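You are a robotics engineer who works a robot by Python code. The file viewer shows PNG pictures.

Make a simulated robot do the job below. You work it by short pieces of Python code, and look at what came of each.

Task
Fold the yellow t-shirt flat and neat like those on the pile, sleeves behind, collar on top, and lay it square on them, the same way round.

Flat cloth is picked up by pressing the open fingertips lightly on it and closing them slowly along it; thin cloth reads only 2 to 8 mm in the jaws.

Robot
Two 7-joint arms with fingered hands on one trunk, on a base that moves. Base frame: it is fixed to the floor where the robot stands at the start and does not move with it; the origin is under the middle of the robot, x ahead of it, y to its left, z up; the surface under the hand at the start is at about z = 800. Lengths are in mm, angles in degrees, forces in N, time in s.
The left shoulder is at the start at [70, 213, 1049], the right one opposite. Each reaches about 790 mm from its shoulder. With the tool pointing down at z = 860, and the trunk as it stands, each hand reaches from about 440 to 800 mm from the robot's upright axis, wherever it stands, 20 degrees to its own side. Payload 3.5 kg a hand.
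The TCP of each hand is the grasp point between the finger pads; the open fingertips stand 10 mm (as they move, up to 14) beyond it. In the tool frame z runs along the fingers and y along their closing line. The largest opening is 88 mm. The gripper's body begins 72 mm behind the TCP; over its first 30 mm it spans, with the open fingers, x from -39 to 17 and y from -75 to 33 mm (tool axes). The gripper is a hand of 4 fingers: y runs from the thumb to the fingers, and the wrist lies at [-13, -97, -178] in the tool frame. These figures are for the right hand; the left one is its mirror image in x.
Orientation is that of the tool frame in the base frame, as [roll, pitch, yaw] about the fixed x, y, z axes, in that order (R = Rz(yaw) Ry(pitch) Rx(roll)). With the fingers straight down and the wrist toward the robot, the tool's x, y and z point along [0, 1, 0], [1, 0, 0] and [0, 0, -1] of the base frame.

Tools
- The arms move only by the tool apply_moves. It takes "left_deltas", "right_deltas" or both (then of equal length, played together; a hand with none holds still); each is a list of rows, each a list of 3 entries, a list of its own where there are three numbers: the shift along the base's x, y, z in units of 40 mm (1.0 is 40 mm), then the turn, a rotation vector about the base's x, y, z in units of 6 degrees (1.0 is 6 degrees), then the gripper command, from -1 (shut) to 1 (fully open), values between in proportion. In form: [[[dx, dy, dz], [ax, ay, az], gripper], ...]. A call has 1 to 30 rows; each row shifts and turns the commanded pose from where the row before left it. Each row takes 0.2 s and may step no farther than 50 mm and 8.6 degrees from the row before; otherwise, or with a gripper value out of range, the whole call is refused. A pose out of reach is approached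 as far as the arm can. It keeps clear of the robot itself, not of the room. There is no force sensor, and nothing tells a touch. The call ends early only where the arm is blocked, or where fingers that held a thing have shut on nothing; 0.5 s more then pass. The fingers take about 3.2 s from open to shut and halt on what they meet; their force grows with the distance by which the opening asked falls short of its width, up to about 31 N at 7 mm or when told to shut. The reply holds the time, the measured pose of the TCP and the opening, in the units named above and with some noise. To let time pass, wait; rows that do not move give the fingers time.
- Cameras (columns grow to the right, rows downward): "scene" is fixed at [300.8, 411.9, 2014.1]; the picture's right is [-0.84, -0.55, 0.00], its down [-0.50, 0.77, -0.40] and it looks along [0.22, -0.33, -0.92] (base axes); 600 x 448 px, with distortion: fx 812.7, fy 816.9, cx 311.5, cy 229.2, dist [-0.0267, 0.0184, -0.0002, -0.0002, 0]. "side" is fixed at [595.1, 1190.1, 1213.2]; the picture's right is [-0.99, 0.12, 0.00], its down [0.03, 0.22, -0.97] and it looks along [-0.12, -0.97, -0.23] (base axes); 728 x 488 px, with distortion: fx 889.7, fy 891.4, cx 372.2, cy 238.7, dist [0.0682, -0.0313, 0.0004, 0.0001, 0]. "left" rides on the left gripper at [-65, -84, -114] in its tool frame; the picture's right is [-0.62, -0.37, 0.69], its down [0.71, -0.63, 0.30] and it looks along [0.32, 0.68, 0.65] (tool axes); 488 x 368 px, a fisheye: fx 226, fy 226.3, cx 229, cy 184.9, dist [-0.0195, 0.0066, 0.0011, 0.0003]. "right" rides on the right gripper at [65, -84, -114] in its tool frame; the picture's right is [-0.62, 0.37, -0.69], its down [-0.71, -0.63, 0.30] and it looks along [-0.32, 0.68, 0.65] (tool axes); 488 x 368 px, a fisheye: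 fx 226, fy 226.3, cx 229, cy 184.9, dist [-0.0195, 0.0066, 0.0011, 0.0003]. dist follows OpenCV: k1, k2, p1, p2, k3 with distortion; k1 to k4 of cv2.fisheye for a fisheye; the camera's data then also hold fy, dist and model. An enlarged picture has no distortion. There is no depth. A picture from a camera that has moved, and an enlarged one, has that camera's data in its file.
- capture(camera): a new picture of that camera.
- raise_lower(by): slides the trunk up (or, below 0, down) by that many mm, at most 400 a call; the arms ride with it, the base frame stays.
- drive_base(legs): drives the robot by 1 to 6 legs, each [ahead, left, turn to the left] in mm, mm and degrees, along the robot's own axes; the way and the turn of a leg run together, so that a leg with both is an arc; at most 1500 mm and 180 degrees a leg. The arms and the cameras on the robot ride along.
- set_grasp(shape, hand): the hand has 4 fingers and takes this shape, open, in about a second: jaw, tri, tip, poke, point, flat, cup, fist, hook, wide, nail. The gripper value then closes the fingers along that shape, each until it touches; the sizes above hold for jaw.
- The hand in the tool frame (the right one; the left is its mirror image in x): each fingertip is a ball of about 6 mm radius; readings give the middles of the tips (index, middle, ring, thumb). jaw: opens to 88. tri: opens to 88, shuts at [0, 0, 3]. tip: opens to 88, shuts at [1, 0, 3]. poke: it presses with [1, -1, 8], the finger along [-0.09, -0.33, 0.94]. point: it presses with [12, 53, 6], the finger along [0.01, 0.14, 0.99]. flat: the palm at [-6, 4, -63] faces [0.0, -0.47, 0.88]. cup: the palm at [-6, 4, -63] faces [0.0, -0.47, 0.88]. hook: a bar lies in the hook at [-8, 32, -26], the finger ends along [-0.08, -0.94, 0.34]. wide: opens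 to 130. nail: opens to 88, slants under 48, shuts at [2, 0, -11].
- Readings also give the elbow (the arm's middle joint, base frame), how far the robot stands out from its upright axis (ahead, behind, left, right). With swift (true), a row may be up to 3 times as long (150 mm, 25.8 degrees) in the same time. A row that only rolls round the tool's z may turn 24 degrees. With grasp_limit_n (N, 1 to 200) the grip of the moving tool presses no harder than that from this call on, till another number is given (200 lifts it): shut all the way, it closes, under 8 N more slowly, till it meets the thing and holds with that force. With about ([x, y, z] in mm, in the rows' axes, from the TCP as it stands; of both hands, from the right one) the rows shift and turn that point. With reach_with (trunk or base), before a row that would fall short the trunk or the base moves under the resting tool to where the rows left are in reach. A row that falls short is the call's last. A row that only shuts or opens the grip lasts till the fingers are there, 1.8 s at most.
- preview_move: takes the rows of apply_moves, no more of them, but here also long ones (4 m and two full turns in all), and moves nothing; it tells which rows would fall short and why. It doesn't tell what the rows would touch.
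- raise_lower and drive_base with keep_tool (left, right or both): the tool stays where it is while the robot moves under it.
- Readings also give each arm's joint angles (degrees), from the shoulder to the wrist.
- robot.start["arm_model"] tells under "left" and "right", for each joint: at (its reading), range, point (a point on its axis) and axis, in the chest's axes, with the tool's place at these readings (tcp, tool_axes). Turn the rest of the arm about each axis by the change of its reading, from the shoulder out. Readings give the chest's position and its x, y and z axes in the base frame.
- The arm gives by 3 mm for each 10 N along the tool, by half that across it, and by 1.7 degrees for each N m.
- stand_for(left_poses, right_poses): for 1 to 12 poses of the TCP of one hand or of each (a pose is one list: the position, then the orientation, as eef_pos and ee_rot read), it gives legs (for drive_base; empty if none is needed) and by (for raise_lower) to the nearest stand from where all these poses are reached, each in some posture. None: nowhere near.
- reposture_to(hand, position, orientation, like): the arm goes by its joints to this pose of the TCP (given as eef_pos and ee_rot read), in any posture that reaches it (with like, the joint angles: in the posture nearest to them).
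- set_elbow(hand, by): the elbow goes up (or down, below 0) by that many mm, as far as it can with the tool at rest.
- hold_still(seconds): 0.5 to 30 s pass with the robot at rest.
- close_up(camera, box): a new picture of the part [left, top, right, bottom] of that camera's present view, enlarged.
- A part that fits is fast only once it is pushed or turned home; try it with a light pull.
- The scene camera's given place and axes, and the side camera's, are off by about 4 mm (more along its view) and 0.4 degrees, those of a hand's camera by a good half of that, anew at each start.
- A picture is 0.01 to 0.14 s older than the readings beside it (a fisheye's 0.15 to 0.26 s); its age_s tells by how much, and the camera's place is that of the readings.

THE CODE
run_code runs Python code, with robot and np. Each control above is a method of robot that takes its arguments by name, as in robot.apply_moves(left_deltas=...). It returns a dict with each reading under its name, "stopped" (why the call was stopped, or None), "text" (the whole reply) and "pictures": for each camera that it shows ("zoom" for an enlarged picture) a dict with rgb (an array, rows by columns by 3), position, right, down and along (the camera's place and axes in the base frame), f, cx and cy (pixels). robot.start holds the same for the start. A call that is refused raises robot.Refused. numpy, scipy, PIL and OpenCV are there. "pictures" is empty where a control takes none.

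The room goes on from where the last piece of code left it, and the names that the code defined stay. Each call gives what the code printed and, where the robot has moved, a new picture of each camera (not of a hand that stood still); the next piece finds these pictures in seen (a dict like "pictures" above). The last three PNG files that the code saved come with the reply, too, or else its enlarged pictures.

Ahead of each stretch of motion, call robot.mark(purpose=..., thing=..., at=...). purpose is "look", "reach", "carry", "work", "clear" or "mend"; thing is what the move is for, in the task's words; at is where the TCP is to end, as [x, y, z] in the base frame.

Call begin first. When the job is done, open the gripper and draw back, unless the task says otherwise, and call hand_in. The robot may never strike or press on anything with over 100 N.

Request:
begin()

```text
The code runs in /workdir/runs/start0.
clock: 0.0
left_eef_pos: [401.7, 358.2, 1029.4]
left_ee_rot: [179.9, 0.0, 89.5]
left_gripper_width: 87.6
left_shape: jaw
left_fingertips: [[-4.0, 49.1, 2.0], [9.0, 50.3, 3.1], [22.9, 49.9, -0.2], [-0.5, -50.3, 0.7]]
left_joint angles: [159.0, -15.4, -67.2, 122.9, -62.3, -18.6, -16.2]
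left_elbow: [185.1, 160.0, 1318.0]
right_eef_pos: [557.7, -78.4, 1119.9]
right_ee_rot: [-179.9, 0.3, 89.6]
right_gripper_width: 87.6
right_shape: jaw
right_fingertips: [[4.9, 48.8, 1.6], [-9.5, 50.7, 3.0], [-22.6, 50.9, -0.4], [-0.3, -49.5, 0.8]]
right_joint angles: [157.5, 2.3, 37.6, 79.4, 44.4, -38.3, -11.5]
right_elbow: [203.8, -207.1, 1314.0]
trunk travel left (down, up): [-612.0, 228.0]
robot x, y, heading: [1.4, -1.6, 0.2]
stands out: [620.0, 260.0, 420.0, 280.0]
chest position: [2.7, 0.6, 1049.1]
chest axes: [[1.0, 0.0, -0.0025], [0.0, 1.0, -0.0006], [0.0025, 0.0006, 1.0]]
at 0 s; pictures: scene, right, left, side
```

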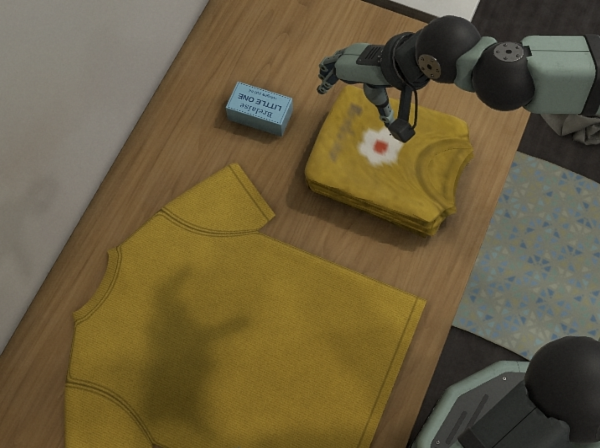

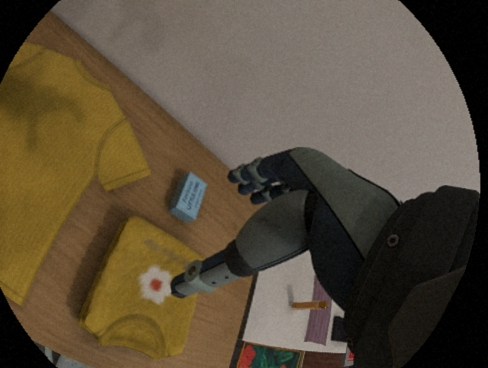

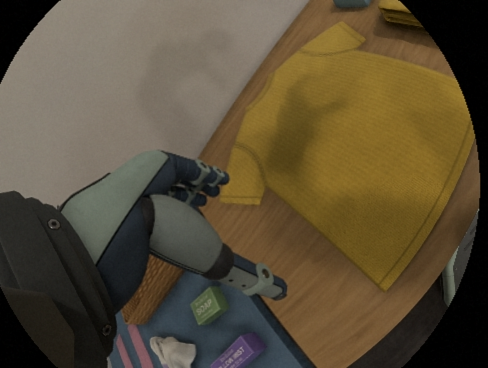

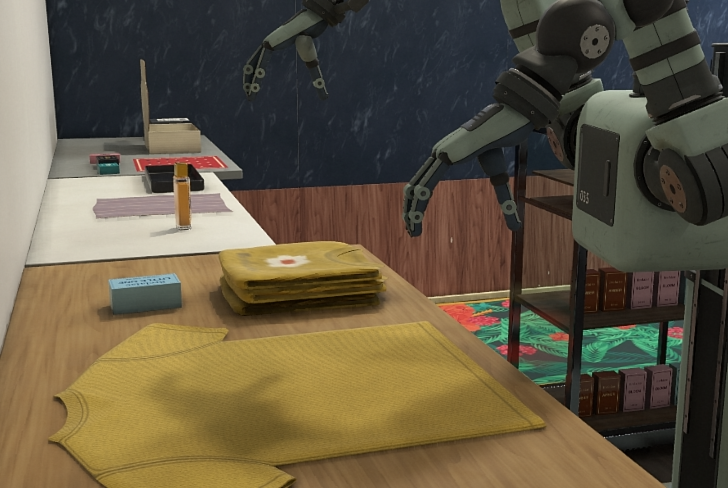

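```python
import cv2, json
from PIL import Image
st=robot.start
print(st.keys())
for k,v in st['pictures'].items():
    print(k,{a:(b if a!='rgb' else b.shape) for a,b in v.items()})
print(json.dumps(st['arm_model'],default=lambda o:o.tolist()))
r=robot.close_up(camera='scene',box=[280,70,490,250]); Image.fromarray(r['pictures']['zoom']['rgb']).save('z1.png'); Z1=r['pictures']['zoom']
print({a:(b if a!='rgb' else b.shape) for a,b in Z1.items()})
r=robot.close_up(camera='side',box=[200,220,410,340]); Image.fromarray(r['pictures']['zoom']['rgb']).save('z2.png'); Z2=r['pictures']['zoom']
r=robot.close_up(camera='scene',box=[40,140,440,448]); Image.fromarray(r['pictures']['zoom']['rgb']).save('z3.png'); Z3=r['pictures']['zoom']
```

```text
dict_keys(['stopped', 'text', 'clock', 'left_eef_pos', 'left_ee_rot', 'left_gripper_width', 'left_shape', 'left_fingertips', 'left_joint angles', 'left_elbow', 'right_eef_pos', 'right_ee_rot', 'right_gripper_width', 'right_shape', 'right_fingertips', 'right_joint angles', 'right_elbow', 'trunk travel left (down, up)', 'robot x, y, heading', 'stands out', 'chest position', 'chest axes', 'pictures', 'arm_model'])
scene {'position': array([ 300.8,  411.9, 2014.1]), 'right': array([-0.8357, -0.5491,  0.    ]), 'down': array([-0.504 ,  0.767 , -0.3972]), 'along': array([ 0.2181, -0.332 , -0.9177]), 'f': 812.7, 'cx': 311.5, 'cy': 229.2, 'fy': 816.9, 'dist': array([-0.0267,  0.0184, -0.0002, -0.0002,  0.    ]), 'model': 'radial', 'age_s': 0.039, 'rgb': (448, 600, 3)}
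right {'position': array([ 473.7,  -13.1, 1233.3]), 'right': array([ 0.3637, -0.6181,  0.6968]), 'down': array([-0.635 , -0.7118, -0.3   ]), 'along': array([ 0.6815, -0.3333, -0.6514]), 'f': 226.0, 'cx': 229.0, 'cy': 184.9, 'fy': 226.3, 'dist': array([-0.0195,  0.0066,  0.0011,  0.0003]), 'model': 'fisheye', 'age_s': 0.224, 'rgb': (368, 488, 3)}
left {'position': array([ 317.4,  294.4, 1143.4]), 'right': array([-0.3707, -0.617 , -0.6941]), 'down': array([-0.6231,  0.7195, -0.3067]), 'along': array([ 0.6886,  0.3188, -0.6512]), 'f': 226.0, 'cx': 229.0, 'cy': 184.9, 'fy': 226.3, 'dist': array([-0.0195,  0.0066,  0.0011,  0.0003]), 'model': 'fisheye', 'age_s': 0.181, 'rgb': (368, 488, 3)}
side {'position': array([ 595.1, 1190.1, 1213.2]), 'right': array([-0.9924,  0.1233,  0.    ]), 'down': array([ 0.0279,  0.2248, -0.974 ]), 'along': array([-0.1201, -0.9666, -0.2266]), 'f': 889.7, 'cx': 372.2, 'cy': 238.7, 'fy': 891.4, 'dist': array([ 0.0682, -0.0313,  0.0004,  0.0001,  0.    ]), 'model': 'radial', 'age_s': 0.105, 'rgb': (488, 728, 3)}
{"left": {"at": [159.05, -15.42, -67.2, 122.89, -62.32, -18.6, -16.18], "range": [[-66.0, 170.0], [-23.0, 147.0], [-147.0, 147.0], [2.0, 144.0], [-84.0, 84.0], [-115.0, 115.0], [-172.0, 172.0]], "point": [[67.3, 144.8, 0.4], [67.3, 212.3, 0.5], [97.7, 188.7, 80.2], [181.4, 159.3, 269.0], [239.2, 364.2, 201.0], [298.4, 370.3, 160.0], [331.8, 370.0, 116.3]], "axis": [[0.0, -1.0, -0.0006], [-0.9348, -0.0002, 0.3552], [-0.3424, 0.2665, -0.901], [-0.8251, 0.3734, 0.424], [0.5316, 0.2588, 0.8065], [0.2138, -0.9623, 0.1679], [-0.6073, 0.0038, 0.7945]], "slides": [false, false, false, false, false, false, false], "tcp": [396.4, 357.1, -17.2], "tool_axes": [[0.008, 1.0, 0.0014], [0.9999, -0.008, 0.0068], [0.0069, 0.0013, -1.0]]}, "right": {"at": [157.47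, 2.35, 37.59, 79.38, 44.4, -38.26, -11.47], "range": [[-66.0, 170.0], [-23.0, 147.0], [-147.0, 147.0], [2.0, 144.0], [-84.0, 84.0], [-115.0, 115.0], [-172.0, 172.0]], "point": [[67.3, -146.0, 0.2], [67.3, -213.5, 0.2], [101.0, -217.2, 82.0], [201.1, -208.1, 264.8], [385.1, -81.4, 269.6], [454.4, -90.9, 251.0], [487.6, -91.4, 207.2]], "axis": [[0.0, -1.0, -0.0006], [0.9246, 0.0002, -0.3809], [0.3805, -0.0415, 0.9238], [-0.5517, 0.7916, 0.2628], [-0.2373, 0.1531, -0.9593], [-0.1652, -0.9795, -0.1155], [0.6047, -0.0082, -0.7964]], "slides": [false, false, false, false, false, false, false], "tcp": [552.0, -79.9, 73.5], "tool_axes": [[0.0071, 1.0, -0.0049], [1.0, -0.007, 0.0037], [0.0037, -0.0049, -1.0]]}}
{'position': array([ 300.8,  411.9, 2014.1]), 'right': array([-0.8357, -0.5491,  0.    ]), 'down': array([-0.504 ,  0.767 , -0.3972]), 'along': array([ 0.2181, -0.332 , -0.9177]), 'f': 2023.0, 'cx': 116.5, 'cy': 395.1, 'age_s': 0.039, 'rgb': (447, 600, 3)}
at 0 s; pictures: z1.png, z2.png, z3.png
```

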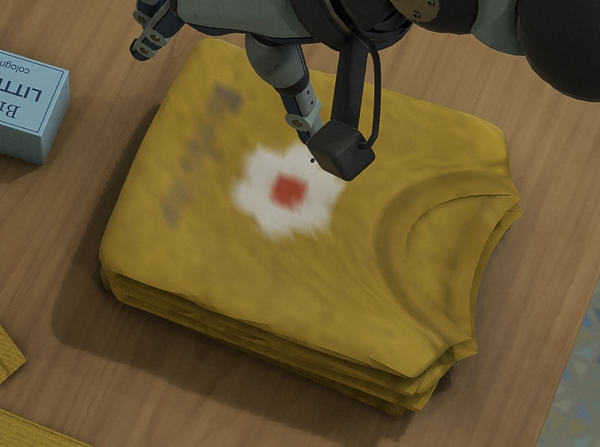

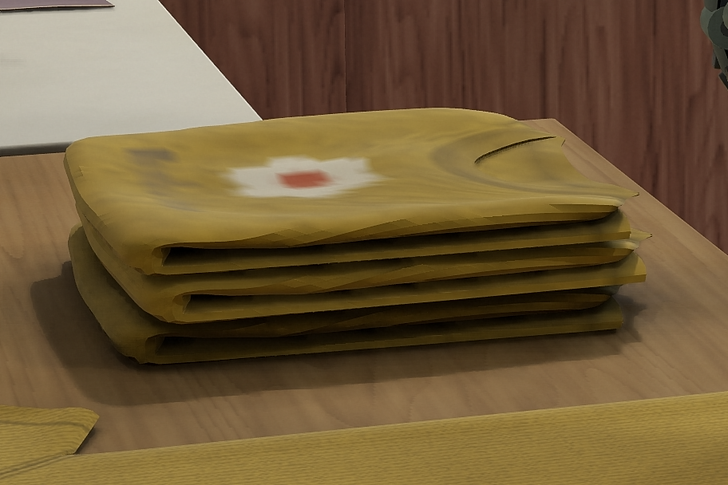

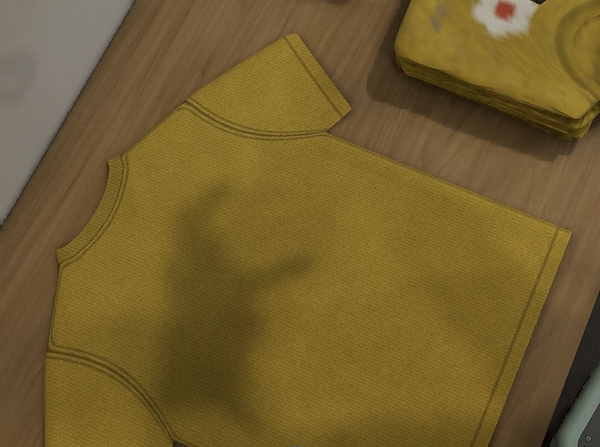

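```python
def camK(p):
    return np.array([[p['f'],0,p['cx']],[0,p.get('fy',p['f']),p['cy']],[0,0,1.]])
def camR(p):
    return np.array([p['right'],p['down'],p['along']],float)
def proj(p,P):
    P=np.asarray(P,float).reshape(-1,3)
    c=(P-p['position'])@camR(p).T
    if p.get('model')=='fisheye':
        r=np.hypot(c[:,0],c[:,1]); th=np.arctan2(r,c[:,2]); k=p['dist']
        td=th*(1+k[0]*th**2+k[1]*th**4+k[2]*th**6+k[3]*th**8)
        x=c[:,0]/np.maximum(r,1e-9)*td; y=c[:,1]/np.maximum(r,1e-9)*td
    else:
        x=c[:,0]/c[:,2]; y=c[:,1]/c[:,2]
        if 'dist' in p and p['dist'] is not None:
            k1,k2,p1,p2,k3=p['dist']; r2=x*x+y*y; f=1+k1*r2+k2*r2**2+k3*r2**3
            x,y=x*f+2*p1*x*y+p2*(r2+2*x*x), y*f+p1*(r2+2*y*y)+2*p2*x*y
    return np.stack([p['f']*x+p['cx'],p.get('fy',p['f'])*y+p['cy']],1)
def ray(p,uv):
    uv=np.asarray(uv,float).reshape(-1,1,2)
    if p.get('model')=='fisheye':
        x=(uv[:,0,0]-p['cx'])/p['f']; y=(uv[:,0,1]-p['cy'])/p['fy']; td=np.hypot(x,y); th=td.copy(); k=p['dist']
        for i in range(20): th=td/(1+k[0]*th**2+k[1]*th**4+k[2]*th**6+k[3]*th**8)
        d=np.stack([np.sin(th)*x/np.maximum(td,1e-9),np.sin(th)*y/np.maximum(td,1e-9),np.cos(th)],1)
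    else:
        n=cv2.undistortPoints(uv,camK(p),np.array(p['dist'],float) if p.get('dist') is not None else None).reshape(-1,2)
        d=np.c_[n,np.ones(len(n))]
    d=d@camR(p); return d/np.linalg.norm(d,axis=1,keepdims=True)
def onz(p,uv,z):
    d=ray(p,uv); t=(z-p['position'][2])/d[:,2]; return p['position']+d*t[:,None]
def tri(*obs):
    A=np.zeros((3,3)); b=np.zeros(3)
    for p,uv in obs:
        d=ray(p,uv)[0]; M=np.eye(3)-np.outer(d,d); A+=M; b+=M@p['position']
    X=np.linalg.solve(A,b)
    return X.round(1),[np.round(np.linalg.norm(np.cross(X-p['position'],ray(p,uv)[0])),1) for p,uv in obs]
def ortho(p,z,xr=(200,950),yr=(-350,750),s=1.0,grid=True):
    xs=np.arange(xr[1],xr[0],-1/s); ys=np.arange(yr[1],yr[0],-1/s)
    Y,X=np.meshgrid(ys,xs); P=np.stack([X,Y,np.full_like(X,z)],-1).reshape(-1,3)
    uv=proj(p,P).astype(np.float32); c=(P-p['position'])@camR(p).T; 
    if p.get('model')!='fisheye': uv[c[:,2]<=0]=-10
    im=cv2.remap(p['rgb'],uv[:,0].reshape(X.shape),uv[:,1].reshape(X.shape),cv2.INTER_CUBIC)
    if grid:
        ov=im.copy()
        for x in range(int(np.ceil(xr[0]/50)*50),xr[1],50):
            v=int(round((xr[1]-x)*s)); cv2.line(ov,(0,v),(im.shape[1],v),(255,255,255) if x%100==0 else (0,255,255),1)
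        for y in range(int(np.ceil(yr[0]/50)*50),yr[1],50):
            u=int(round((yr[1]-y)*s)); cv2.line(ov,(u,0),(u,im.shape[0]),(255,255,255) if y%100==0 else (0,255,255),1)
        im=cv2.addWeighted(ov,0.25,im,0.75,0)
        for x in range(int(np.ceil(xr[0]/50)*50),xr[1],50):
            cv2.putText(im,str(x),(2,int((xr[1]-x)*s)+4),0,0.4,(255,255,255),1)
        for y in range(int(np.ceil(yr[0]/50)*50),yr[1],50):
            cv2.putText(im,str(y),(int((yr[1]-y)*s)-12,12),0,0.4,(255,255,255),1)
    return im
def save(im,n): Image.fromarray(im).save(n)
S0=st['pictures']
for a,b in [((426,300),(429,321)),((275,217),(228,331)),((236,162),(152,323)),((109,250),(54,394)),((73,316),(49,440)),((259,232),(223,341))]:
    print(tri((S0['scene'],a),(S0['side'],b)))
save(ortho(S0['scene'],800),'o1.png'); save(ortho(S0['left'],800),'o2.png'); save(ortho(S0['side'],800),'o3.png')
```

```text
(array([367.1, -21.7, 805.6]), [np.float64(5.6), np.float64(5.6)])
(array([649.3, -10.6, 805.5]), [np.float64(0.3), np.float64(0.3)])
(array([759. , -57.2, 807. ]), [np.float64(1.7), np.float64(1.7)])
(array([840.1, 183.2, 804.3]), [np.float64(0.2), np.float64(0.2)])
(array([819.5, 299.8, 801.5]), [np.float64(0.5), np.float64(0.5)])
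(array([655.6,  25.1, 804. ]), [np.float64(1.1), np.float64(1.1)])
at 0 s; pictures: o1.png, o2.png, o3.png
```

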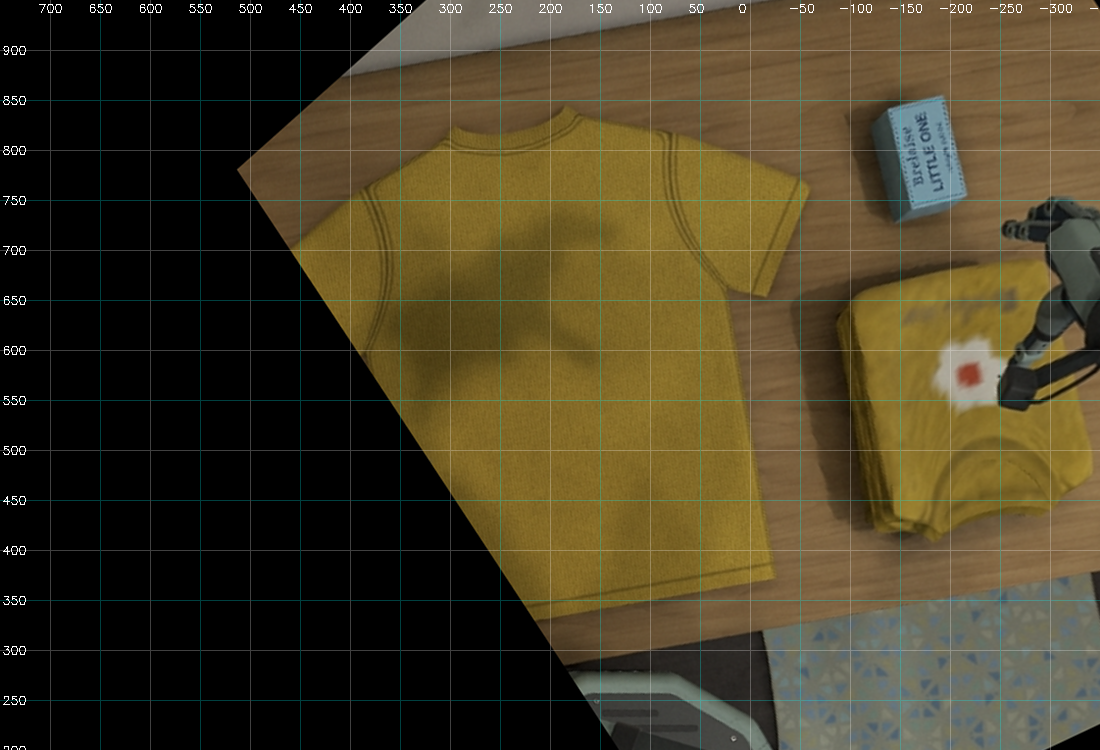

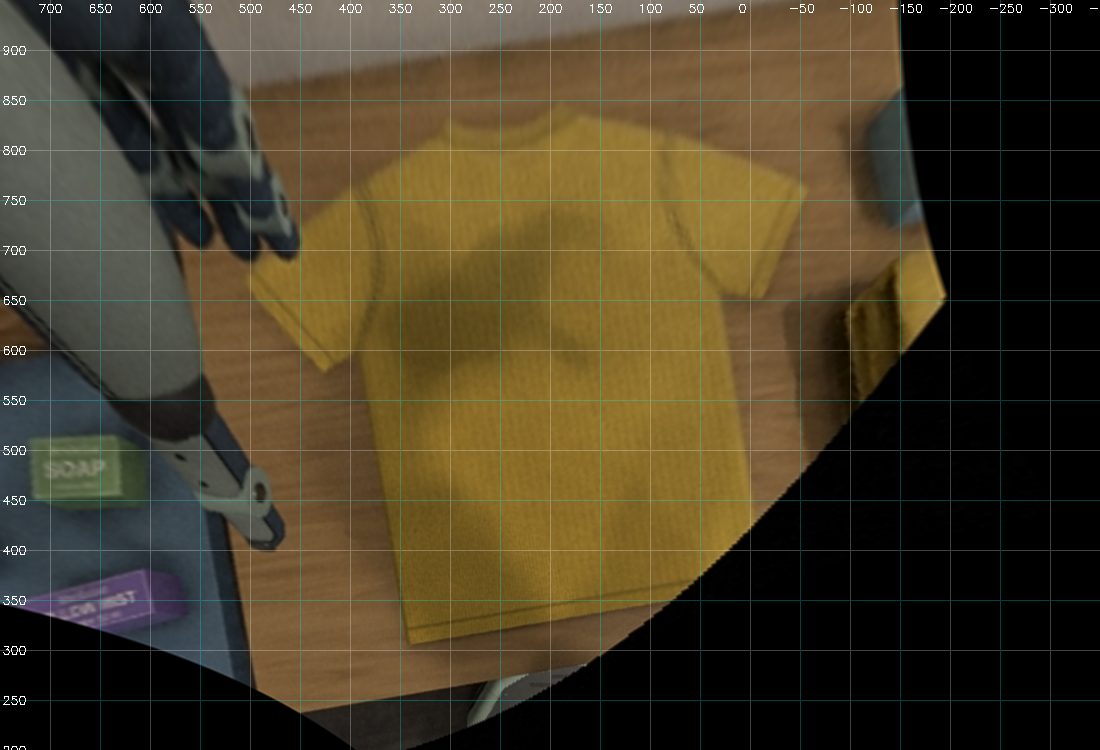

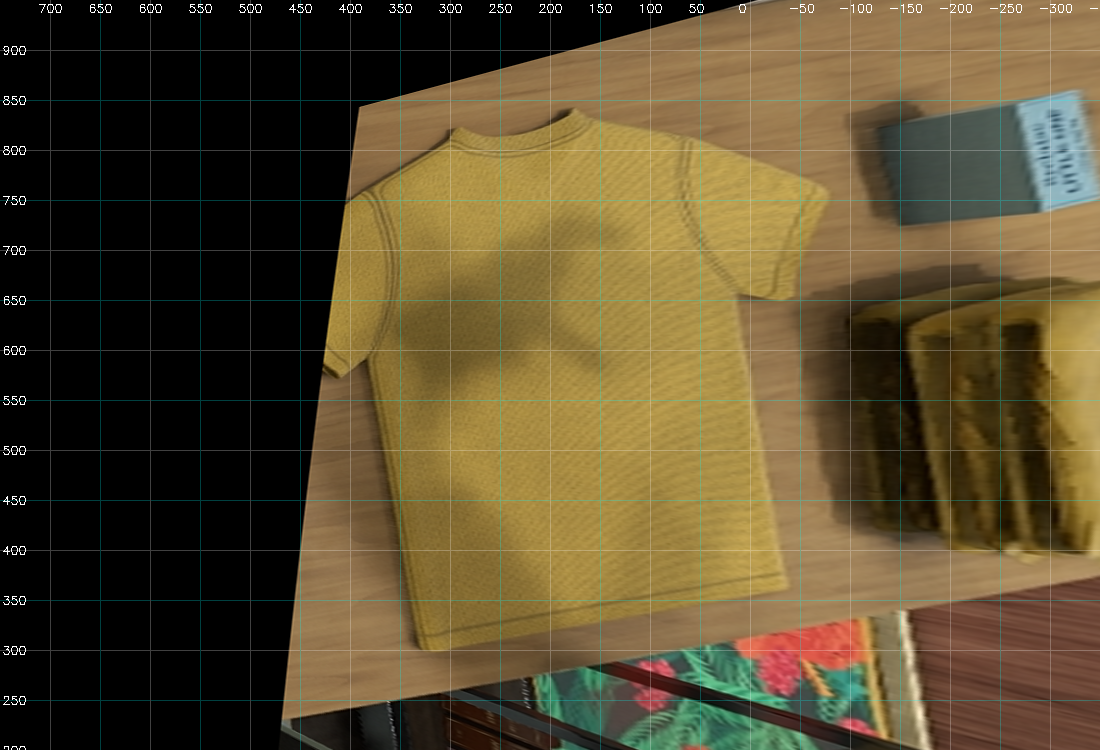

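```python
def zoom(cam,box,name=None):
    r=robot.close_up(camera=cam,box=box); z=r['pictures']['zoom']
    if name: save(z['rgb'],name)
    return z
# pile points seen in both enlarged pictures
for nm,a,b in [('red',(289,191),(303,180)),('collar tip L',(472,336),(638,194)),('collar tip R',(519,197),(561,138)),('shoulder L',(415,377),(620,207)),('far L top',(108,272),(160,247)),('bottom near L',(402,416),(620,329))]:
    print(nm,tri((Z1,a),(Z2,b)))
A=zoom('scene',[380,255,470,345],'a.png'); B=zoom('side',[400,300,600,450],'b.png'); C=zoom('side',[30,300,330,488],'c.png')
```

```text
red (array([ 560.5, -189.8,  856. ]), [np.float64(1.1), np.float64(1.1)])
collar tip L (array([ 409.3, -166.6,  850.7]), [np.float64(1.9), np.float64(1.9)])
collar tip R (array([ 432.9, -270.2,  852.5]), [np.float64(1.7), np.float64(1.7)])
shoulder L (array([ 424.3, -118.6,  857.9]), [np.float64(2.2), np.float64(2.2)])
far L top (array([624.8, -74.2, 859.1]), [np.float64(2.0), np.float64(2.0)])
bottom near L (array([ 424. , -115.5,  802.4]), [np.float64(1.6), np.float64(1.6)])
at 0 s; pictures: a.png, b.png, c.png
```

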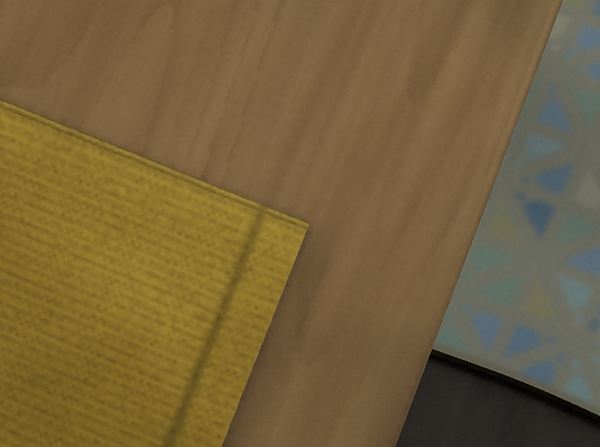

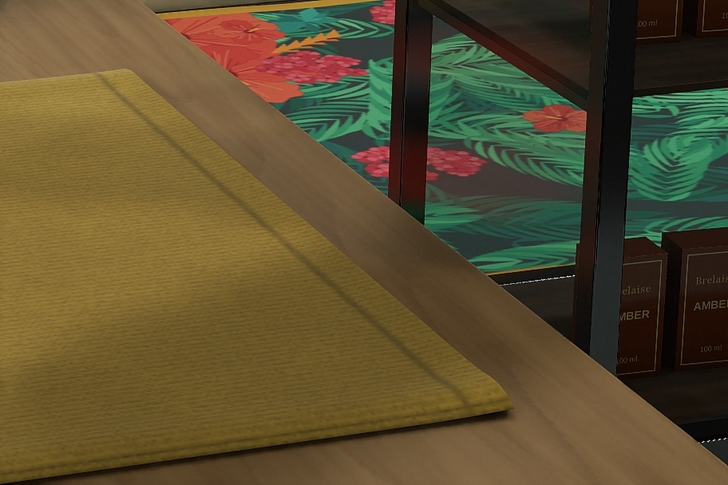

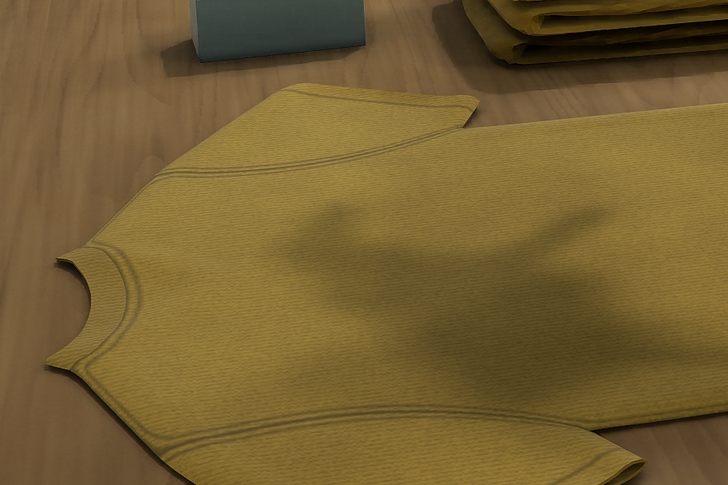

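```python
TH=np.radians(10.0)
U=np.array([np.cos(TH),np.sin(TH),0]); V=np.array([-np.sin(TH),np.cos(TH),0]); ZZ=np.array([0,0,1.])
def W(u,v,z): return u*U+v*V+z*ZZ
def UV(P): P=np.asarray(P,float); return np.stack([P@U,P@V,P[...,2]],-1)
def orthoT(p,z,ur=(280,920),vr=(-450,450),s=1.2,grid=True,step=50):
    us=np.arange(ur[1],ur[0],-1/s); vs=np.arange(vr[1],vr[0],-1/s)
    Vv,Uu=np.meshgrid(vs,us); P=(Uu[...,None]*U+Vv[...,None]*V+z*ZZ).reshape(-1,3)
    uv=proj(p,P).astype(np.float32); c=(P-p['position'])@camR(p).T
    if p.get('model')!='fisheye': uv[c[:,2]<=0]=-10
    im=cv2.remap(p['rgb'],uv[:,0].reshape(Uu.shape),uv[:,1].reshape(Uu.shape),cv2.INTER_CUBIC)
    if grid:
        ov=im.copy()
        for x in range(int(np.ceil(ur[0]/step)*step),ur[1],step):
            v=int(round((ur[1]-x)*s)); cv2.line(ov,(0,v),(im.shape[1],v),(255,255,255) if x%100==0 else (0,255,255),1)
        for y in range(int(np.ceil(vr[0]/step)*step),vr[1],step):
            u=int(round((vr[1]-y)*s)); cv2.line(ov,(u,0),(u,im.shape[0]),(255,255,255) if y%100==0 else (0,255,255),1)
        im=cv2.addWeighted(ov,0.25,im,0.75,0)
        for x in range(int(np.ceil(ur[0]/step)*step),ur[1],step):
            cv2.putText(im,str(x),(2,int((ur[1]-x)*s)+4),0,0.4,(255,255,255),1)
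        for y in range(int(np.ceil(vr[0]/step)*step),vr[1],step):
            cv2.putText(im,str(y),(int((vr[1]-y)*s)-12,12),0,0.4,(255,255,255),1)
    return im
save(orthoT(S0['scene'],804),'o1.png'); save(orthoT(S0['left'],804),'o2.png'); 
a=orthoT(Z1,856,(330,670),(-450,-130),2.0); b=orthoT(S0['right'],856,(330,670),(-450,-130),2.0)
save(np.hstack([a,b]),'o3.png')
```

```text
at 0 s; pictures: o1.png, o2.png, o3.png
```

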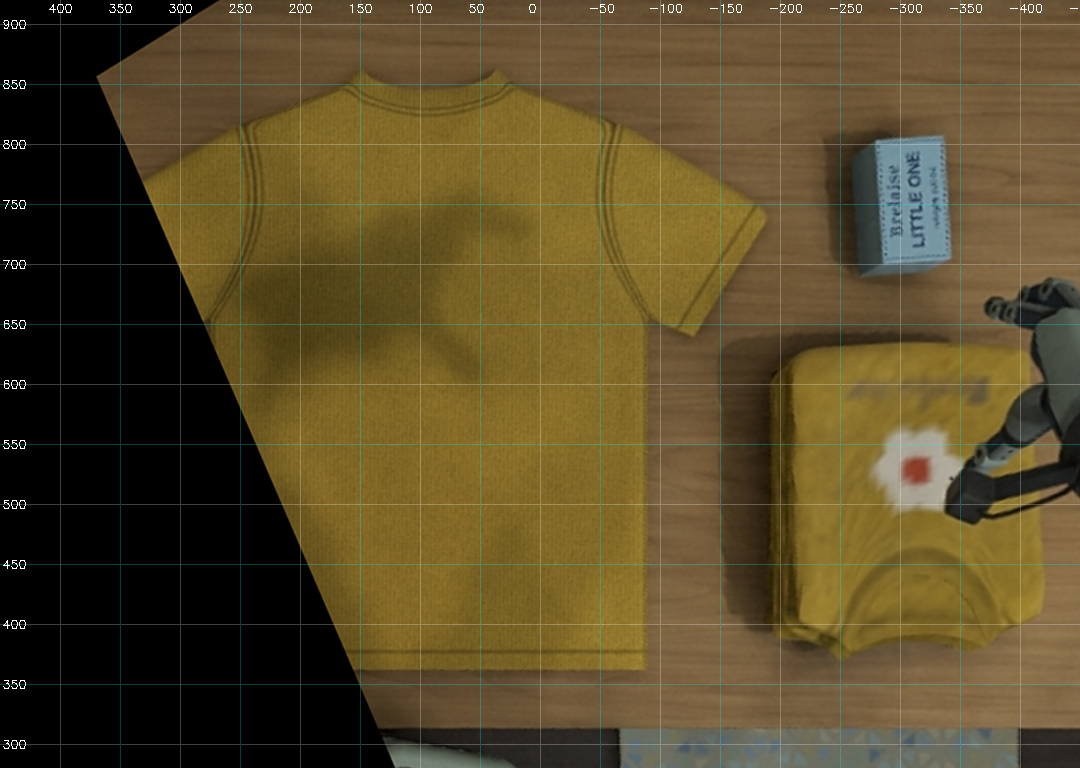

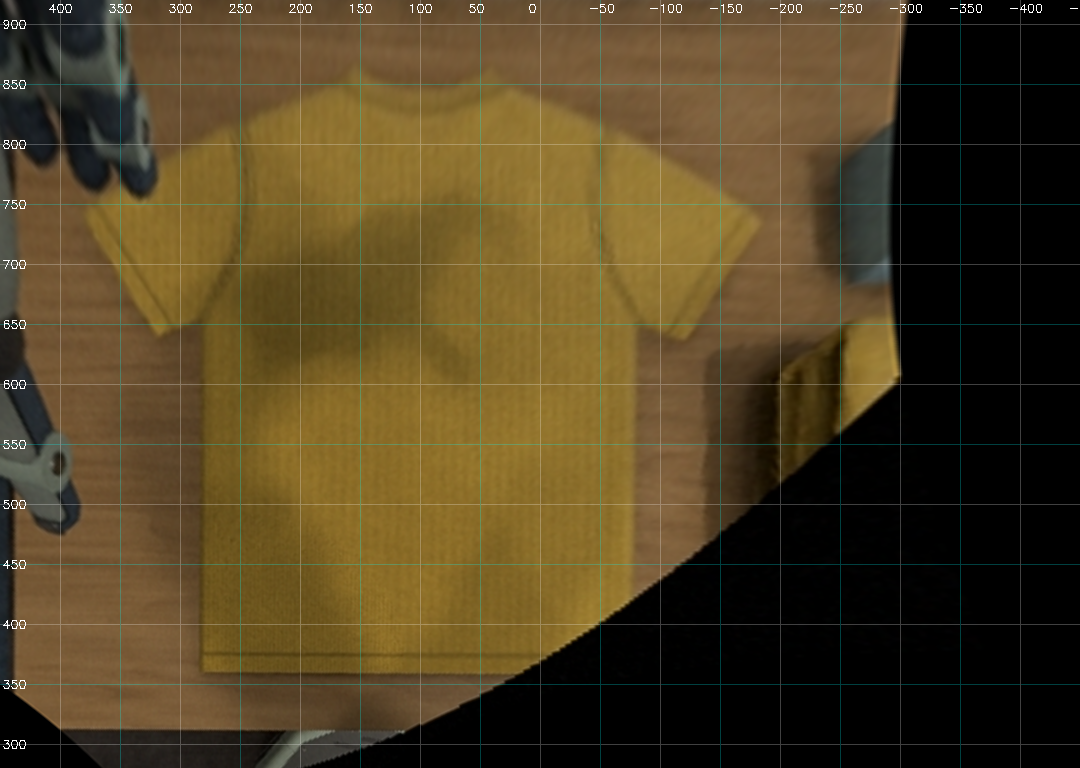

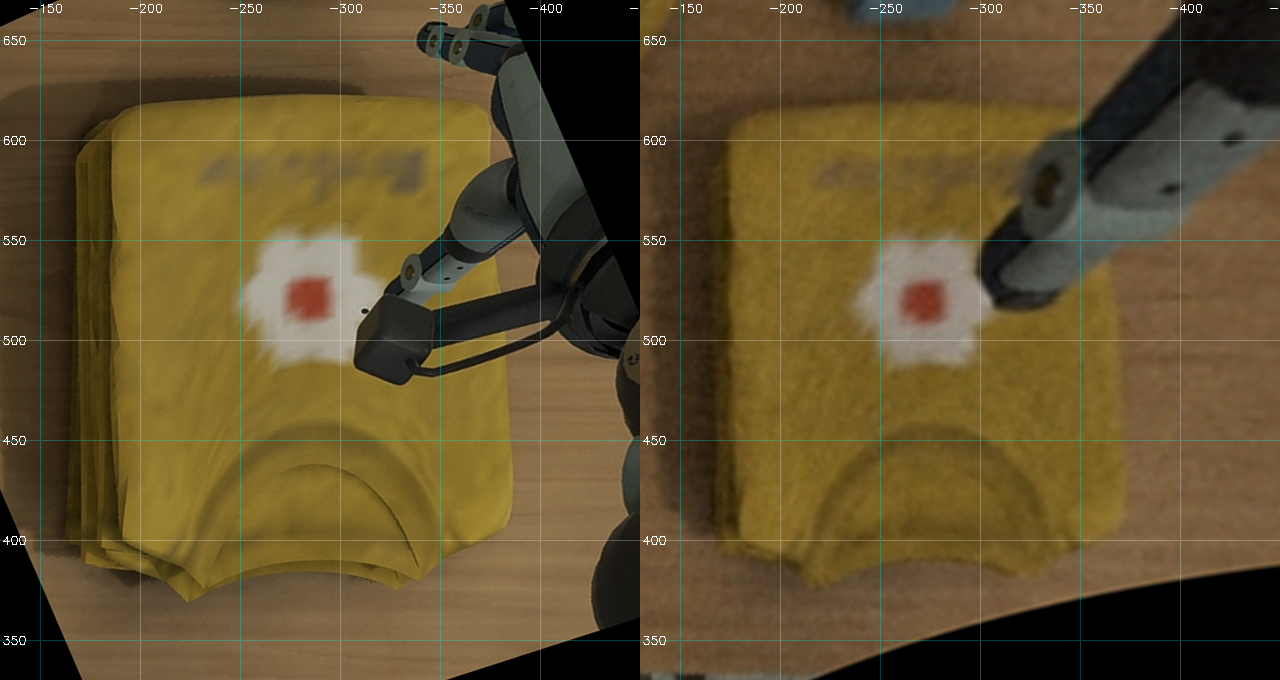

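```python
from scipy.spatial.transform import Rotation as Rot
from scipy.optimize import least_squares
AM=st['arm_model']
def fk(h,q,pts=False):
    m=AM[h]; R=np.eye(3); t=np.zeros(3); P=[]
    for i in range(7):
        a=np.array(m['axis'][i]); a/=np.linalg.norm(a); p=np.array(m['point'][i])
        P.append(R@p+t)
        Ri=Rot.from_rotvec(a*np.radians(q[i]-m['at'][i])).as_matrix()
        t=R@(p-Ri@p)+t; R=R@Ri
    tcp=R@np.array(m['tcp'])+t; Rt=R@np.array(m['tool_axes']).T
    return (tcp,Rt,np.array(P)) if pts else (tcp,Rt)
def fkj(h,q):
    m=AM[h]; R=np.eye(3); t=np.zeros(3); P=[];A=[]
    for i in range(7):
        a=np.array(m['axis'][i]); a/=np.linalg.norm(a); p=np.array(m['point'][i])
        P.append(R@p+t); A.append(R@a)
        th=np.radians(q[i]-m['at'][i]); K=np.array([[0,-a[2],a[1]],[a[2],0,-a[0]],[-a[1],a[0],0]])
        Ri=np.eye(3)+np.sin(th)*K+(1-np.cos(th))*K@K
        t=R@(p-Ri@p)+t; R=R@Ri
    tcp=R@np.array(m['tcp'])+t; Rt=R@np.array(m['tool_axes']).T
    P=np.array(P);A=np.array(A)
    J=np.vstack([np.cross(A,tcp-P).T,A.T*200])
    return tcp,Rt,J,P
def ik(h,pos,R,chest=(2.7,0.6,1049),head=0,q0=None,it=80):
    Rc=Rot.from_euler('z',head,degrees=True).as_matrix()
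    p=Rc.T@(np.array(pos)-np.array(chest)); R=Rc.T@R
    rg=np.array(AM[h]['range']); lo=rg[:,0]+2; hi=rg[:,1]-2
    q=np.clip(np.array(AM[h]['at'] if q0 is None else q0,float),lo,hi)
    for k in range(it):
        t,Rt,J,P=fkj(h,q)
        e=np.r_[p-t,Rot.from_matrix(R@Rt.T).as_rotvec()*200]
        n=np.linalg.norm(e)
        if n<0.3: break
        if n>60: e=e*60/n
        Jm=J.copy()
        for _ in range(3):
            dq=np.degrees(Jm.T@np.linalg.solve(Jm@Jm.T+100*np.eye(6),e))
            bad=((q<=lo)&(dq<0))|((q>=hi)&(dq>0))
            if not bad.any(): break
            Jm[:,bad]=0
        q=np.clip(q+dq,lo,hi)
    return q,n,(P@Rc.T+np.array(chest))
R0=np.array([[0,1,0],[1,0,0],[0,0,-1.]]).T
def Rz(a): return Rot.from_euler('z',a,degrees=True).as_matrix()
def Rax(ax,a): return Rot.from_rotvec(np.asarray(ax)*np.radians(a)).as_matrix()
def ori(yaw,aboutU=0,aboutV=0): # yaw relative to the table axes
    return Rax(V,aboutV)@Rax(U,aboutU)@Rz(yaw+10)@R0
def rpy(R): return Rot.from_matrix(R).as_euler('xyz',degrees=True)
import time
t0=time.time()
rng=np.random.default_rng(0)
def ikbest(h,pos,R,chest,head=0,n=4):
    best=None; rg=np.array(AM[h]['range'])
    for k in range(n):
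        q0=None if k==0 else rng.uniform(rg[:,0],rg[:,1])
        q,e,P=ik(h,pos,R,chest,head,q0)
        if best is None or e<best[1]: best=(q,e,P)
        if e<1: break
    return best
for cz in (1049,1150,1250):
  for h,u,v in [('left',380,-70),('left',380,70),('right',720,-165),('right',720,165),('left',720,360),('left',720,30),('right',380,265),('right',380,120),('right',380,-70),('left',380,265)]:
    out=[]
    for yaw in (-90,-45,0,45,90):
        q,e,P=ikbest(h,W(u,v,808),ori(yaw),(2.7,0.6,cz),n=2); out.append(int(e))
    print(cz,h,u,v,out)
print(time.time()-t0)
```

```text
1049 left 380 -70 [0, 0, 0, 6, 22]
1049 left 380 70 [0, 11, 20, 0, 0]
1049 right 720 -165 [142, 80, 3, 130, 181]
1049 right 720 165 [257, 205, 238, 147, 149]
1049 left 720 360 [291, 18, 0, 0, 19]
1049 left 720 30 [112, 0, 0, 0, 84]
1049 right 380 265 [193, 138, 103, 125, 97]
1049 right 380 120 [109, 81, 23, 0, 0]
1049 right 380 -70 [15, 0, 0, 0, 0]
1049 left 380 265 [0, 0, 31, 30, 0]
1150 left 380 -70 [0, 0, 0, 15, 27]
1150 left 380 70 [0, 0, 0, 0, 0]
1150 right 720 -165 [259, 163, 124, 107, 145]
1150 right 720 165 [369, 236, 189, 185, 292]
1150 left 720 360 [176, 110, 0, 0, 150]
1150 left 720 30 [147, 0, 0, 17, 202]
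1150 right 380 265 [193, 134, 76, 82, 72]
1150 right 380 120 [114, 84, 0, 0, 0]
1150 right 380 -70 [22, 1, 0, 0, 0]
1150 left 380 265 [0, 0, 0, 0, 0]
1250 left 380 -70 [0, 0, 0, 17, 33]
1250 left 380 70 [0, 0, 0, 0, 0]
1250 right 720 -165 [291, 273, 290, 339, 259]
1250 right 720 165 [289, 250, 202, 182, 178]
1250 left 720 360 [245, 92, 16, 66, 201]
1250 left 720 30 [170, 30, 9, 101, 234]
1250 right 380 265 [166, 129, 106, 45, 49]
1250 right 380 120 [115, 16, 0, 0, 0]
1250 right 380 -70 [27, 1, 0, 0, 0]
1250 left 380 265 [0, 0, 0, 0, 0]
3.026167154312134
at 0 s; pictures: none, as the robot has not moved
```

```python
A=zoom('scene',[390,300,600,448],'a.png')
save(np.hstack([ortho(S0['scene'],z,(-100,400),(-150,350),1.0) for z in (150,300)]),'b.png')
r=robot.capture(camera='side'); 
B=zoom('side',[480,60,728,488],'c.png')
for h in ('left','right'):
    P=np.array(AM[h]['point']); print(np.linalg.norm(np.diff(P,axis=0),axis=1))
    best=0
    for q4 in range(2,60,2):
        q=np.array(AM[h]['at']); q[3]=q4
        t,R,J,Pp=fkj(h,q); print(q4,round(np.linalg.norm(Pp[5]-Pp[1])),end='; ')
    print(R.T@(Pp[5]-t))
for uu in (780,800,825):
  print(uu,robot.stand_for(left_poses=[list(W(uu,172,808))+list(rpy(ori(-20)))],right_poses=[list(W(uu,22,808))+list(rpy(ori(20)))])['text'])
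```

```text
[ 67.50007407  88.50542356 208.60366727 223.49239361  72.26928808
  55.00309082]
2 555; 4 556; 6 556; 8 557; 10 557; 12 557; 14 557; 16 557; 18 556; 20 556; 22 555; 24 554; 26 553; 28 552; 30 550; 32 549; 34 547; 36 545; 38 543; 40 541; 42 539; 44 536; 46 533; 48 530; 50 527; 52 524; 54 521; 56 517; 58 514; [  12.66408  -96.89084 -177.85904]
[ 67.5         88.54727551 208.61126528 223.45453676  72.37886432
  54.96298755]
2 572; 4 572; 6 573; 8 573; 10 574; 12 574; 14 573; 16 573; 18 573; 20 572; 22 571; 24 570; 26 569; 28 568; 30 566; 32 565; 34 563; 36 561; 38 559; 40 556; 42 554; 44 551; 46 548; 48 545; 50 542; 52 539; 54 535; 56 532; 58 528; [ -12.56271  -96.86625 -177.80722]
780 legs: [[225.0, 75.0, 0.0]]
by: 0.0
800 legs: [[225.0, 150.0, 0.0]]
by: 0.0
825 legs: [[225.0, 150.0, 0.0]]
by: 0.0
at 0 s; pictures: scene, side, a.png, b.png, c.png
```

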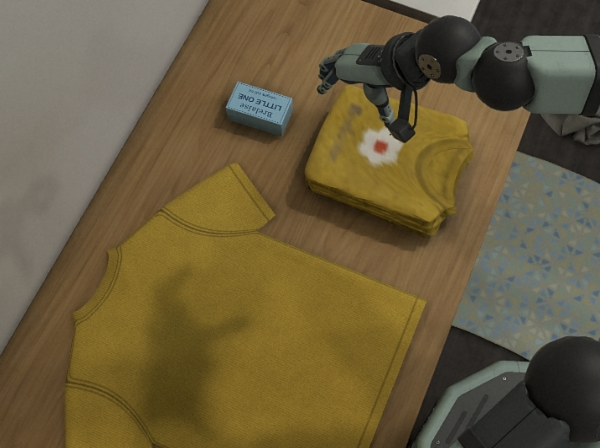

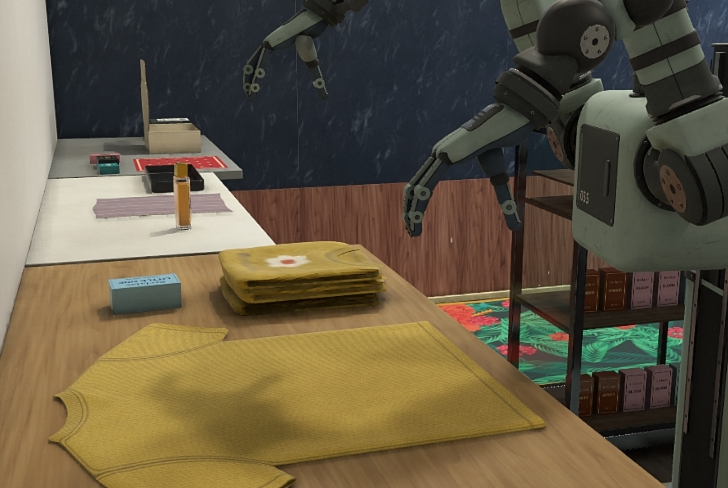

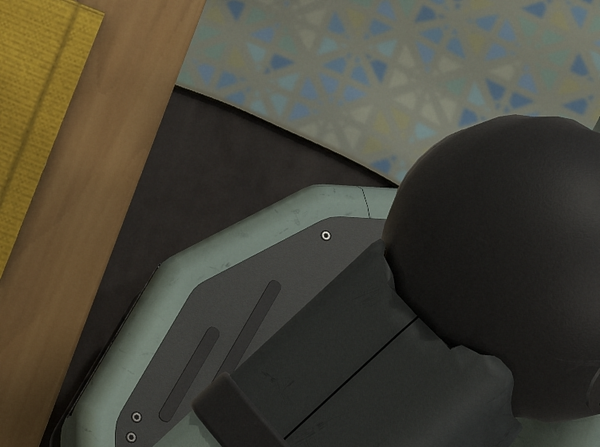

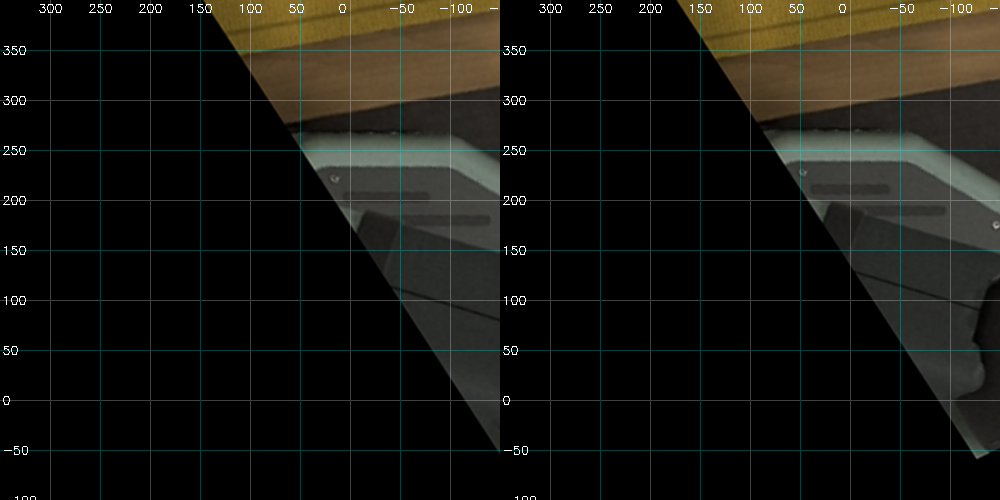

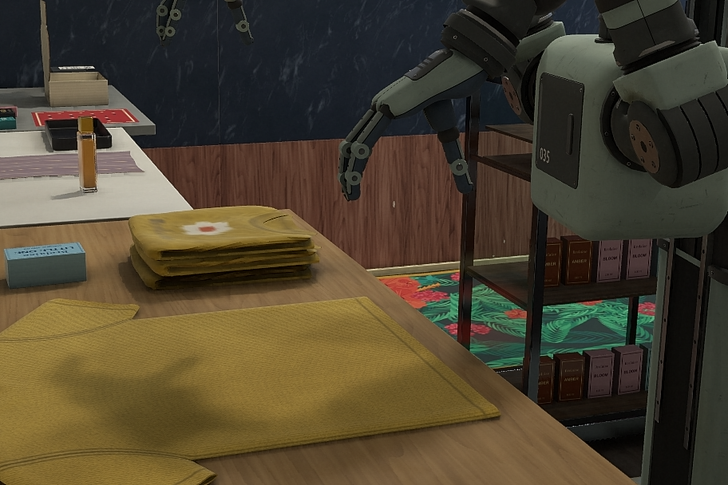

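```python
def path_ik(h,poses,chest,head,seeds=6):
    rg=np.array(AM[h]['range']); best=None
    sd=[[159,-15,-67,100,-62,-18,-16] if h=='left' else [157,2,38,79,44,-38,-11],[120,20,-60 if h=='left' else 60,40,0,0,0],[60,30,0,60,0,0,0]]+[rng.uniform(rg[:,0],rg[:,1]) for k in range(seeds)]
    for q in sd:
        es=[];qs=[];Ps=[]
        for p,R in poses:
            q,e,P=ik(h,p,R,chest,head,q,it=50); es.append(e); qs.append(q); Ps.append(P)
            if e>60: break
        sc=max(es)
        if best is None or sc<best[0]: best=(sc,es,qs,Ps)
        if sc<1: break
    return best
c=97
def arc(u,v0,v1,h,yaw0,yaw1,tilt,lean0,lean1,n=5):
    out=[]
    for s in np.linspace(0,1,n):
        out.append((W(u,v0+(v1-v0)*(1-np.cos(np.pi*s))/2,808+h*np.sin(np.pi*s)+15*s),Rax(U,-tilt*s)@Rax(V,-(lean0+(lean1-lean0)*s))@Rz(10+yaw0+(yaw1-yaw0)*s)@R0))
    return out
print(arc(700,0,1,0,0,0,30,20,20)[-1][1][:,2]@np.array([U,V,ZZ]).T)
for u0,v0,hd,cz in [(28,97,10,1049),(20,40,10,1049),(15,0,25,1049),(15,0,40,1049),(15,-50,40,1100)]:
    ch=W(u0,v0,cz); print('stand',u0,v0,hd,cz)
    for yaw,l0,l1,tl in [(90,20,35,20),(90,10,20,20),(70,10,25,20),(60,0,20,20),(90,0,10,20)]:
        b=path_ik('right',arc(728,c-255,c+55,110,yaw,yaw,tl,l0,l1),ch,hd); print('  R sleeve',yaw,l0,l1,tl,np.round(b[1]))
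    for yaw,tl in [(-90,35),(-70,35),(90,45)]:
        b=path_ik('left',arc(385,c-160,c-50,45,yaw,yaw,tl,0,0),ch,hd); print('  L hem',yaw,tl,np.round(b[1]))
for u0,v0,hd,cz in [(15,50,-10,1049),(15,100,-20,1049),(15,100,-30,1049),(15,0,-20,1049)]:
    ch=W(u0,v0,cz); print('stand',u0,v0,hd,cz)
    for yaw,l0,l1,tl in [(-80,20,20,20),(-80,10,10,20),(-70,0,0,20),(-60,0,0,20)]:
        b=path_ik('left',arc(728,c-255,c+55,110,yaw,yaw,tl,l0,l1),ch,hd); print('  L sleeve',yaw,l0,l1,tl,np.round(b[1]))
    for yaw,tl in [(90,50),(70,50),(-90,35)]:
        b=path_ik('right',arc(385,c-160,c-50,45,yaw,yaw,tl,0,0),ch,hd); print('  R hem',yaw,tl,np.round(b[1]))
```

```text
[ 0.34202014 -0.46984631 -0.81379768]
stand 28 97 10 1049
  R sleeve 90 20 35 20 [12.  0.  0.  0.  0.]
  R sleeve 90 10 20 20 [41. 39. 18. 28. 48.]
  R sleeve 70 10 25 20 [9. 0. 0. 0. 0.]
  R sleeve 60 0 20 20 [52.  0.  0.  0.  5.]
  R sleeve 90 0 10 20 [107.]
  L hem -90 35 [0. 0. 0. 0. 0.]
  L hem -70 35 [0. 0. 0. 0. 0.]
  L hem 90 45 [98.]
stand 20 40 10 1049
  R sleeve 90 20 35 20 [10.  0.  0. 12. 71.]
  R sleeve 90 10 20 20 [70.]
  R sleeve 70 10 25 20 [ 6.  0.  0. 34. 69.]
  R sleeve 60 0 20 20 [71.]
  R sleeve 90 0 10 20 [153.]
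  L hem -90 35 [0. 0. 0. 0. 0.]
  L hem -70 35 [0. 0. 0. 0. 0.]
  L hem 90 45 [69.]
stand 15 0 25 1049
  R sleeve 90 20 35 20 [0. 0. 0. 0. 0.]
  R sleeve 90 10 20 20 [ 0.  0.  0. 13. 74.]
  R sleeve 70 10 25 20 [0. 0. 0. 0. 0.]
  R sleeve 60 0 20 20 [0. 0. 0. 0. 0.]
  R sleeve 90 0 10 20 [57. 55. 65.]
  L hem -90 35 [0. 0. 0. 0. 0.]
  L hem -70 35 [0. 0. 0. 0. 0.]
  L hem 90 45 [93.]
stand 15 0 40 1049
  R sleeve 90 20 35 20 [0. 0. 0. 0. 0.]
  R sleeve 90 10 20 20 [0. 0. 0. 0. 0.]
  R sleeve 70 10 25 20 [0. 0. 0. 0. 0.]
  R sleeve 60 0 20 20 [0. 0. 0. 0. 0.]
  R sleeve 90 0 10 20 [0. 0. 0. 0. 3.]
  L hem -90 35 [0. 0. 0. 0. 0.]
  L hem -70 35 [0. 0. 0. 0. 0.]
  L hem 90 45 [138.]
stand 15 -50 40 1100
  R sleeve 90 20 35 20 [0. 0. 0. 0. 0.]
  R sleeve 90 10 20 20 [0. 0. 0. 0. 7.]
  R sleeve 70 10 25 20 [0. 0. 0. 0. 0.]
  R sleeve 60 0 20 20 [0. 0. 0. 0. 0.]
  R sleeve 90 0 10 20 [ 0.  0.  4. 19. 35.]
  L hem -90 35 [0. 0. 0. 0. 0.]
  L hem -70 35 [0. 0. 0. 0. 0.]
  L hem 90 45 [115.]
stand 15 50 -10 1049
  L sleeve -80 20 20 20 [ 0.  0. 16. 16.  6.]
  L sleeve -80 10 10 20 [65.]
  L sleeve -70 0 0 20 [109.]
  L sleeve -60 0 0 20 [28.  0.  0.  0.  0.]
  R hem 90 50 [ 0.  0.  0.  0. 42.]
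  R hem 70 50 [ 0.  0.  0.  0. 37.]
  R hem -90 35 [23. 53. 94.]
stand 15 100 -20 1049
  L sleeve -80 20 20 20 [0. 0. 0. 0. 0.]
  L sleeve -80 10 10 20 [12.  0.  0.  0.  0.]
  L sleeve -70 0 0 20 [25.  0.  0.  4.  0.]
  L sleeve -60 0 0 20 [13.  0.  0.  0.  0.]
  R hem 90 50 [ 0.  0.  0.  8. 48.]
  R hem 70 50 [ 0.  0.  0.  0. 40.]
  R hem -90 35 [28. 56. 96.]
stand 15 100 -30 1049
  L sleeve -80 20 20 20 [0. 0. 0. 0. 0.]
  L sleeve -80 10 10 20 [0. 0. 0. 0. 0.]
  L sleeve -70 0 0 20 [0. 0. 0. 0. 0.]
  L sleeve -60 0 0 20 [0. 0. 0. 0. 0.]
  R hem 90 50 [ 0.  0.  0. 43. 81.]
  R hem 70 50 [ 0.  0.  0. 30. 70.]
  R hem -90 35 [55. 81.]
stand 15 0 -20 1049
  L sleeve -80 20 20 20 [0. 0. 0. 0. 0.]
  L sleeve -80 10 10 20 [0. 0. 0. 0. 0.]
  L sleeve -70 0 0 20 [0. 0. 0. 0. 0.]
  L sleeve -60 0 0 20 [0. 0. 0. 0. 0.]
  R hem 90 50 [ 0.  0.  7. 62.]
  R hem 70 50 [ 0.  0.  0. 54. 97.]
  R hem -90 35 [73.]
at 0 s; pictures: none, as the robot has not moved
```

```python
from scipy.spatial.transform import Slerp
from scipy.interpolate import PchipInterpolator
last=st
CMD={}
def meas(h,r=None):
    r=r or last
    return np.array(r[h+'_eef_pos'],float),Rot.from_euler('xyz',r[h+'_ee_rot'],degrees=True).as_matrix()
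def sync(h,w=None):
    p,R=meas(h); CMD[h]=(p,R,CMD[h][2] if (w is None and h in CMD) else (88 if w is None else w))
sync('left');sync('right')
def rows_from(h,poses):
    p,R,w=CMD[h]; rows=[]
    for (p1,R1,w1) in poses:
        rows.append([list((np.array(p1)-p)/40),list(np.degrees(Rot.from_matrix(R1@R.T).as_rotvec())/6),float(np.clip(w1/44-1,-1,1))]); p,R=np.array(p1),R1
    return rows
def ease(s,a=0.25):
    s=np.asarray(s,float); vm=1/(1-a)
    return np.where(s<a,vm*s*s/(2*a),np.where(s>1-a,1-vm*(1-s)**2/(2*a),vm*(s-a/2)))
def spline(h,wps,n,ts=None,a=0.25):
    pts=[CMD[h]]+list(wps)
    if ts is None:
        d=[max(np.linalg.norm(np.array(b[0])-a_[0]),np.degrees(Rot.from_matrix(b[1]@a_[1].T).magnitude())*5.5,1) for a_,b in zip(pts[:-1],pts[1:])]
        ts=np.r_[0,np.cumsum(d)]/np.sum(d)
    s=np.clip(ease(np.arange(1,n+1)/n,a),0,1)
    P=PchipInterpolator(ts,np.array([UV(p[0]) for p in pts]))(s); Rs=Slerp(ts,Rot.from_matrix([p[1] for p in pts]))(s).as_matrix(); w=np.interp(s,ts,[p[2] for p in pts])
    return [(W(*P[i]),Rs[i],w[i]) for i in range(n)]
def show(r=None):
    r=r or last
    for h in ('left','right'):
        p,R=meas(h,r); print(h,'uvz',UV(p).round(1),'cmd',UV(CMD[h][0]).round(1),'roterr',np.degrees(Rot.from_matrix(R@CMD[h][1].T).as_rotvec()).round(1),'w',r[h+'_gripper_width'],'q',r[h+'_joint angles'],'elb',UV(r[h+'_elbow']).round())
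    print('base',r['robot x, y, heading'],UV(r['chest position']).round(1),'t',r['clock'],'stopped',r['stopped'])
def kw_of(L,R):
    kw={}
    if L is not None: kw['left_deltas']=rows_from('left',L)
    if R is not None: kw['right_deltas']=rows_from('right',R)
    return kw
def prev(L=None,R=None):
    kw=kw_of(L,R)
    for k,v in kw.items(): print(k,'max step',round(max(np.linalg.norm(x[0]) for x in v)*40,1),round(max(np.linalg.norm(x[1]) for x in v)*6,1))
    r=robot.preview_move(**kw); print(r['text']); return r
def run(L=None,R=None,**k):
    global last
    r=robot.apply_moves(**kw_of(L,R),**k); last=r
    if L is not None: CMD['left']=L[-1]
    if R is not None: CMD['right']=R[-1]
    show(); 
    if r['stopped']: print(r['text'])
    return r
Rp=spline('right',[(W(365,-50,935),ori(45),50)],10)
prev(R=Rp)
```

```text
right_deltas max step 37.4 7.4
every row is in reach
right fingertips at the last pose, as now bent (base frame): [[391.0, 56.0, 933.0], [403.0, 49.0, 932.0], [414.0, 41.0, 935.0], [338.0, -28.0, 934.0]]
at 0 s; pictures: scene, side
```

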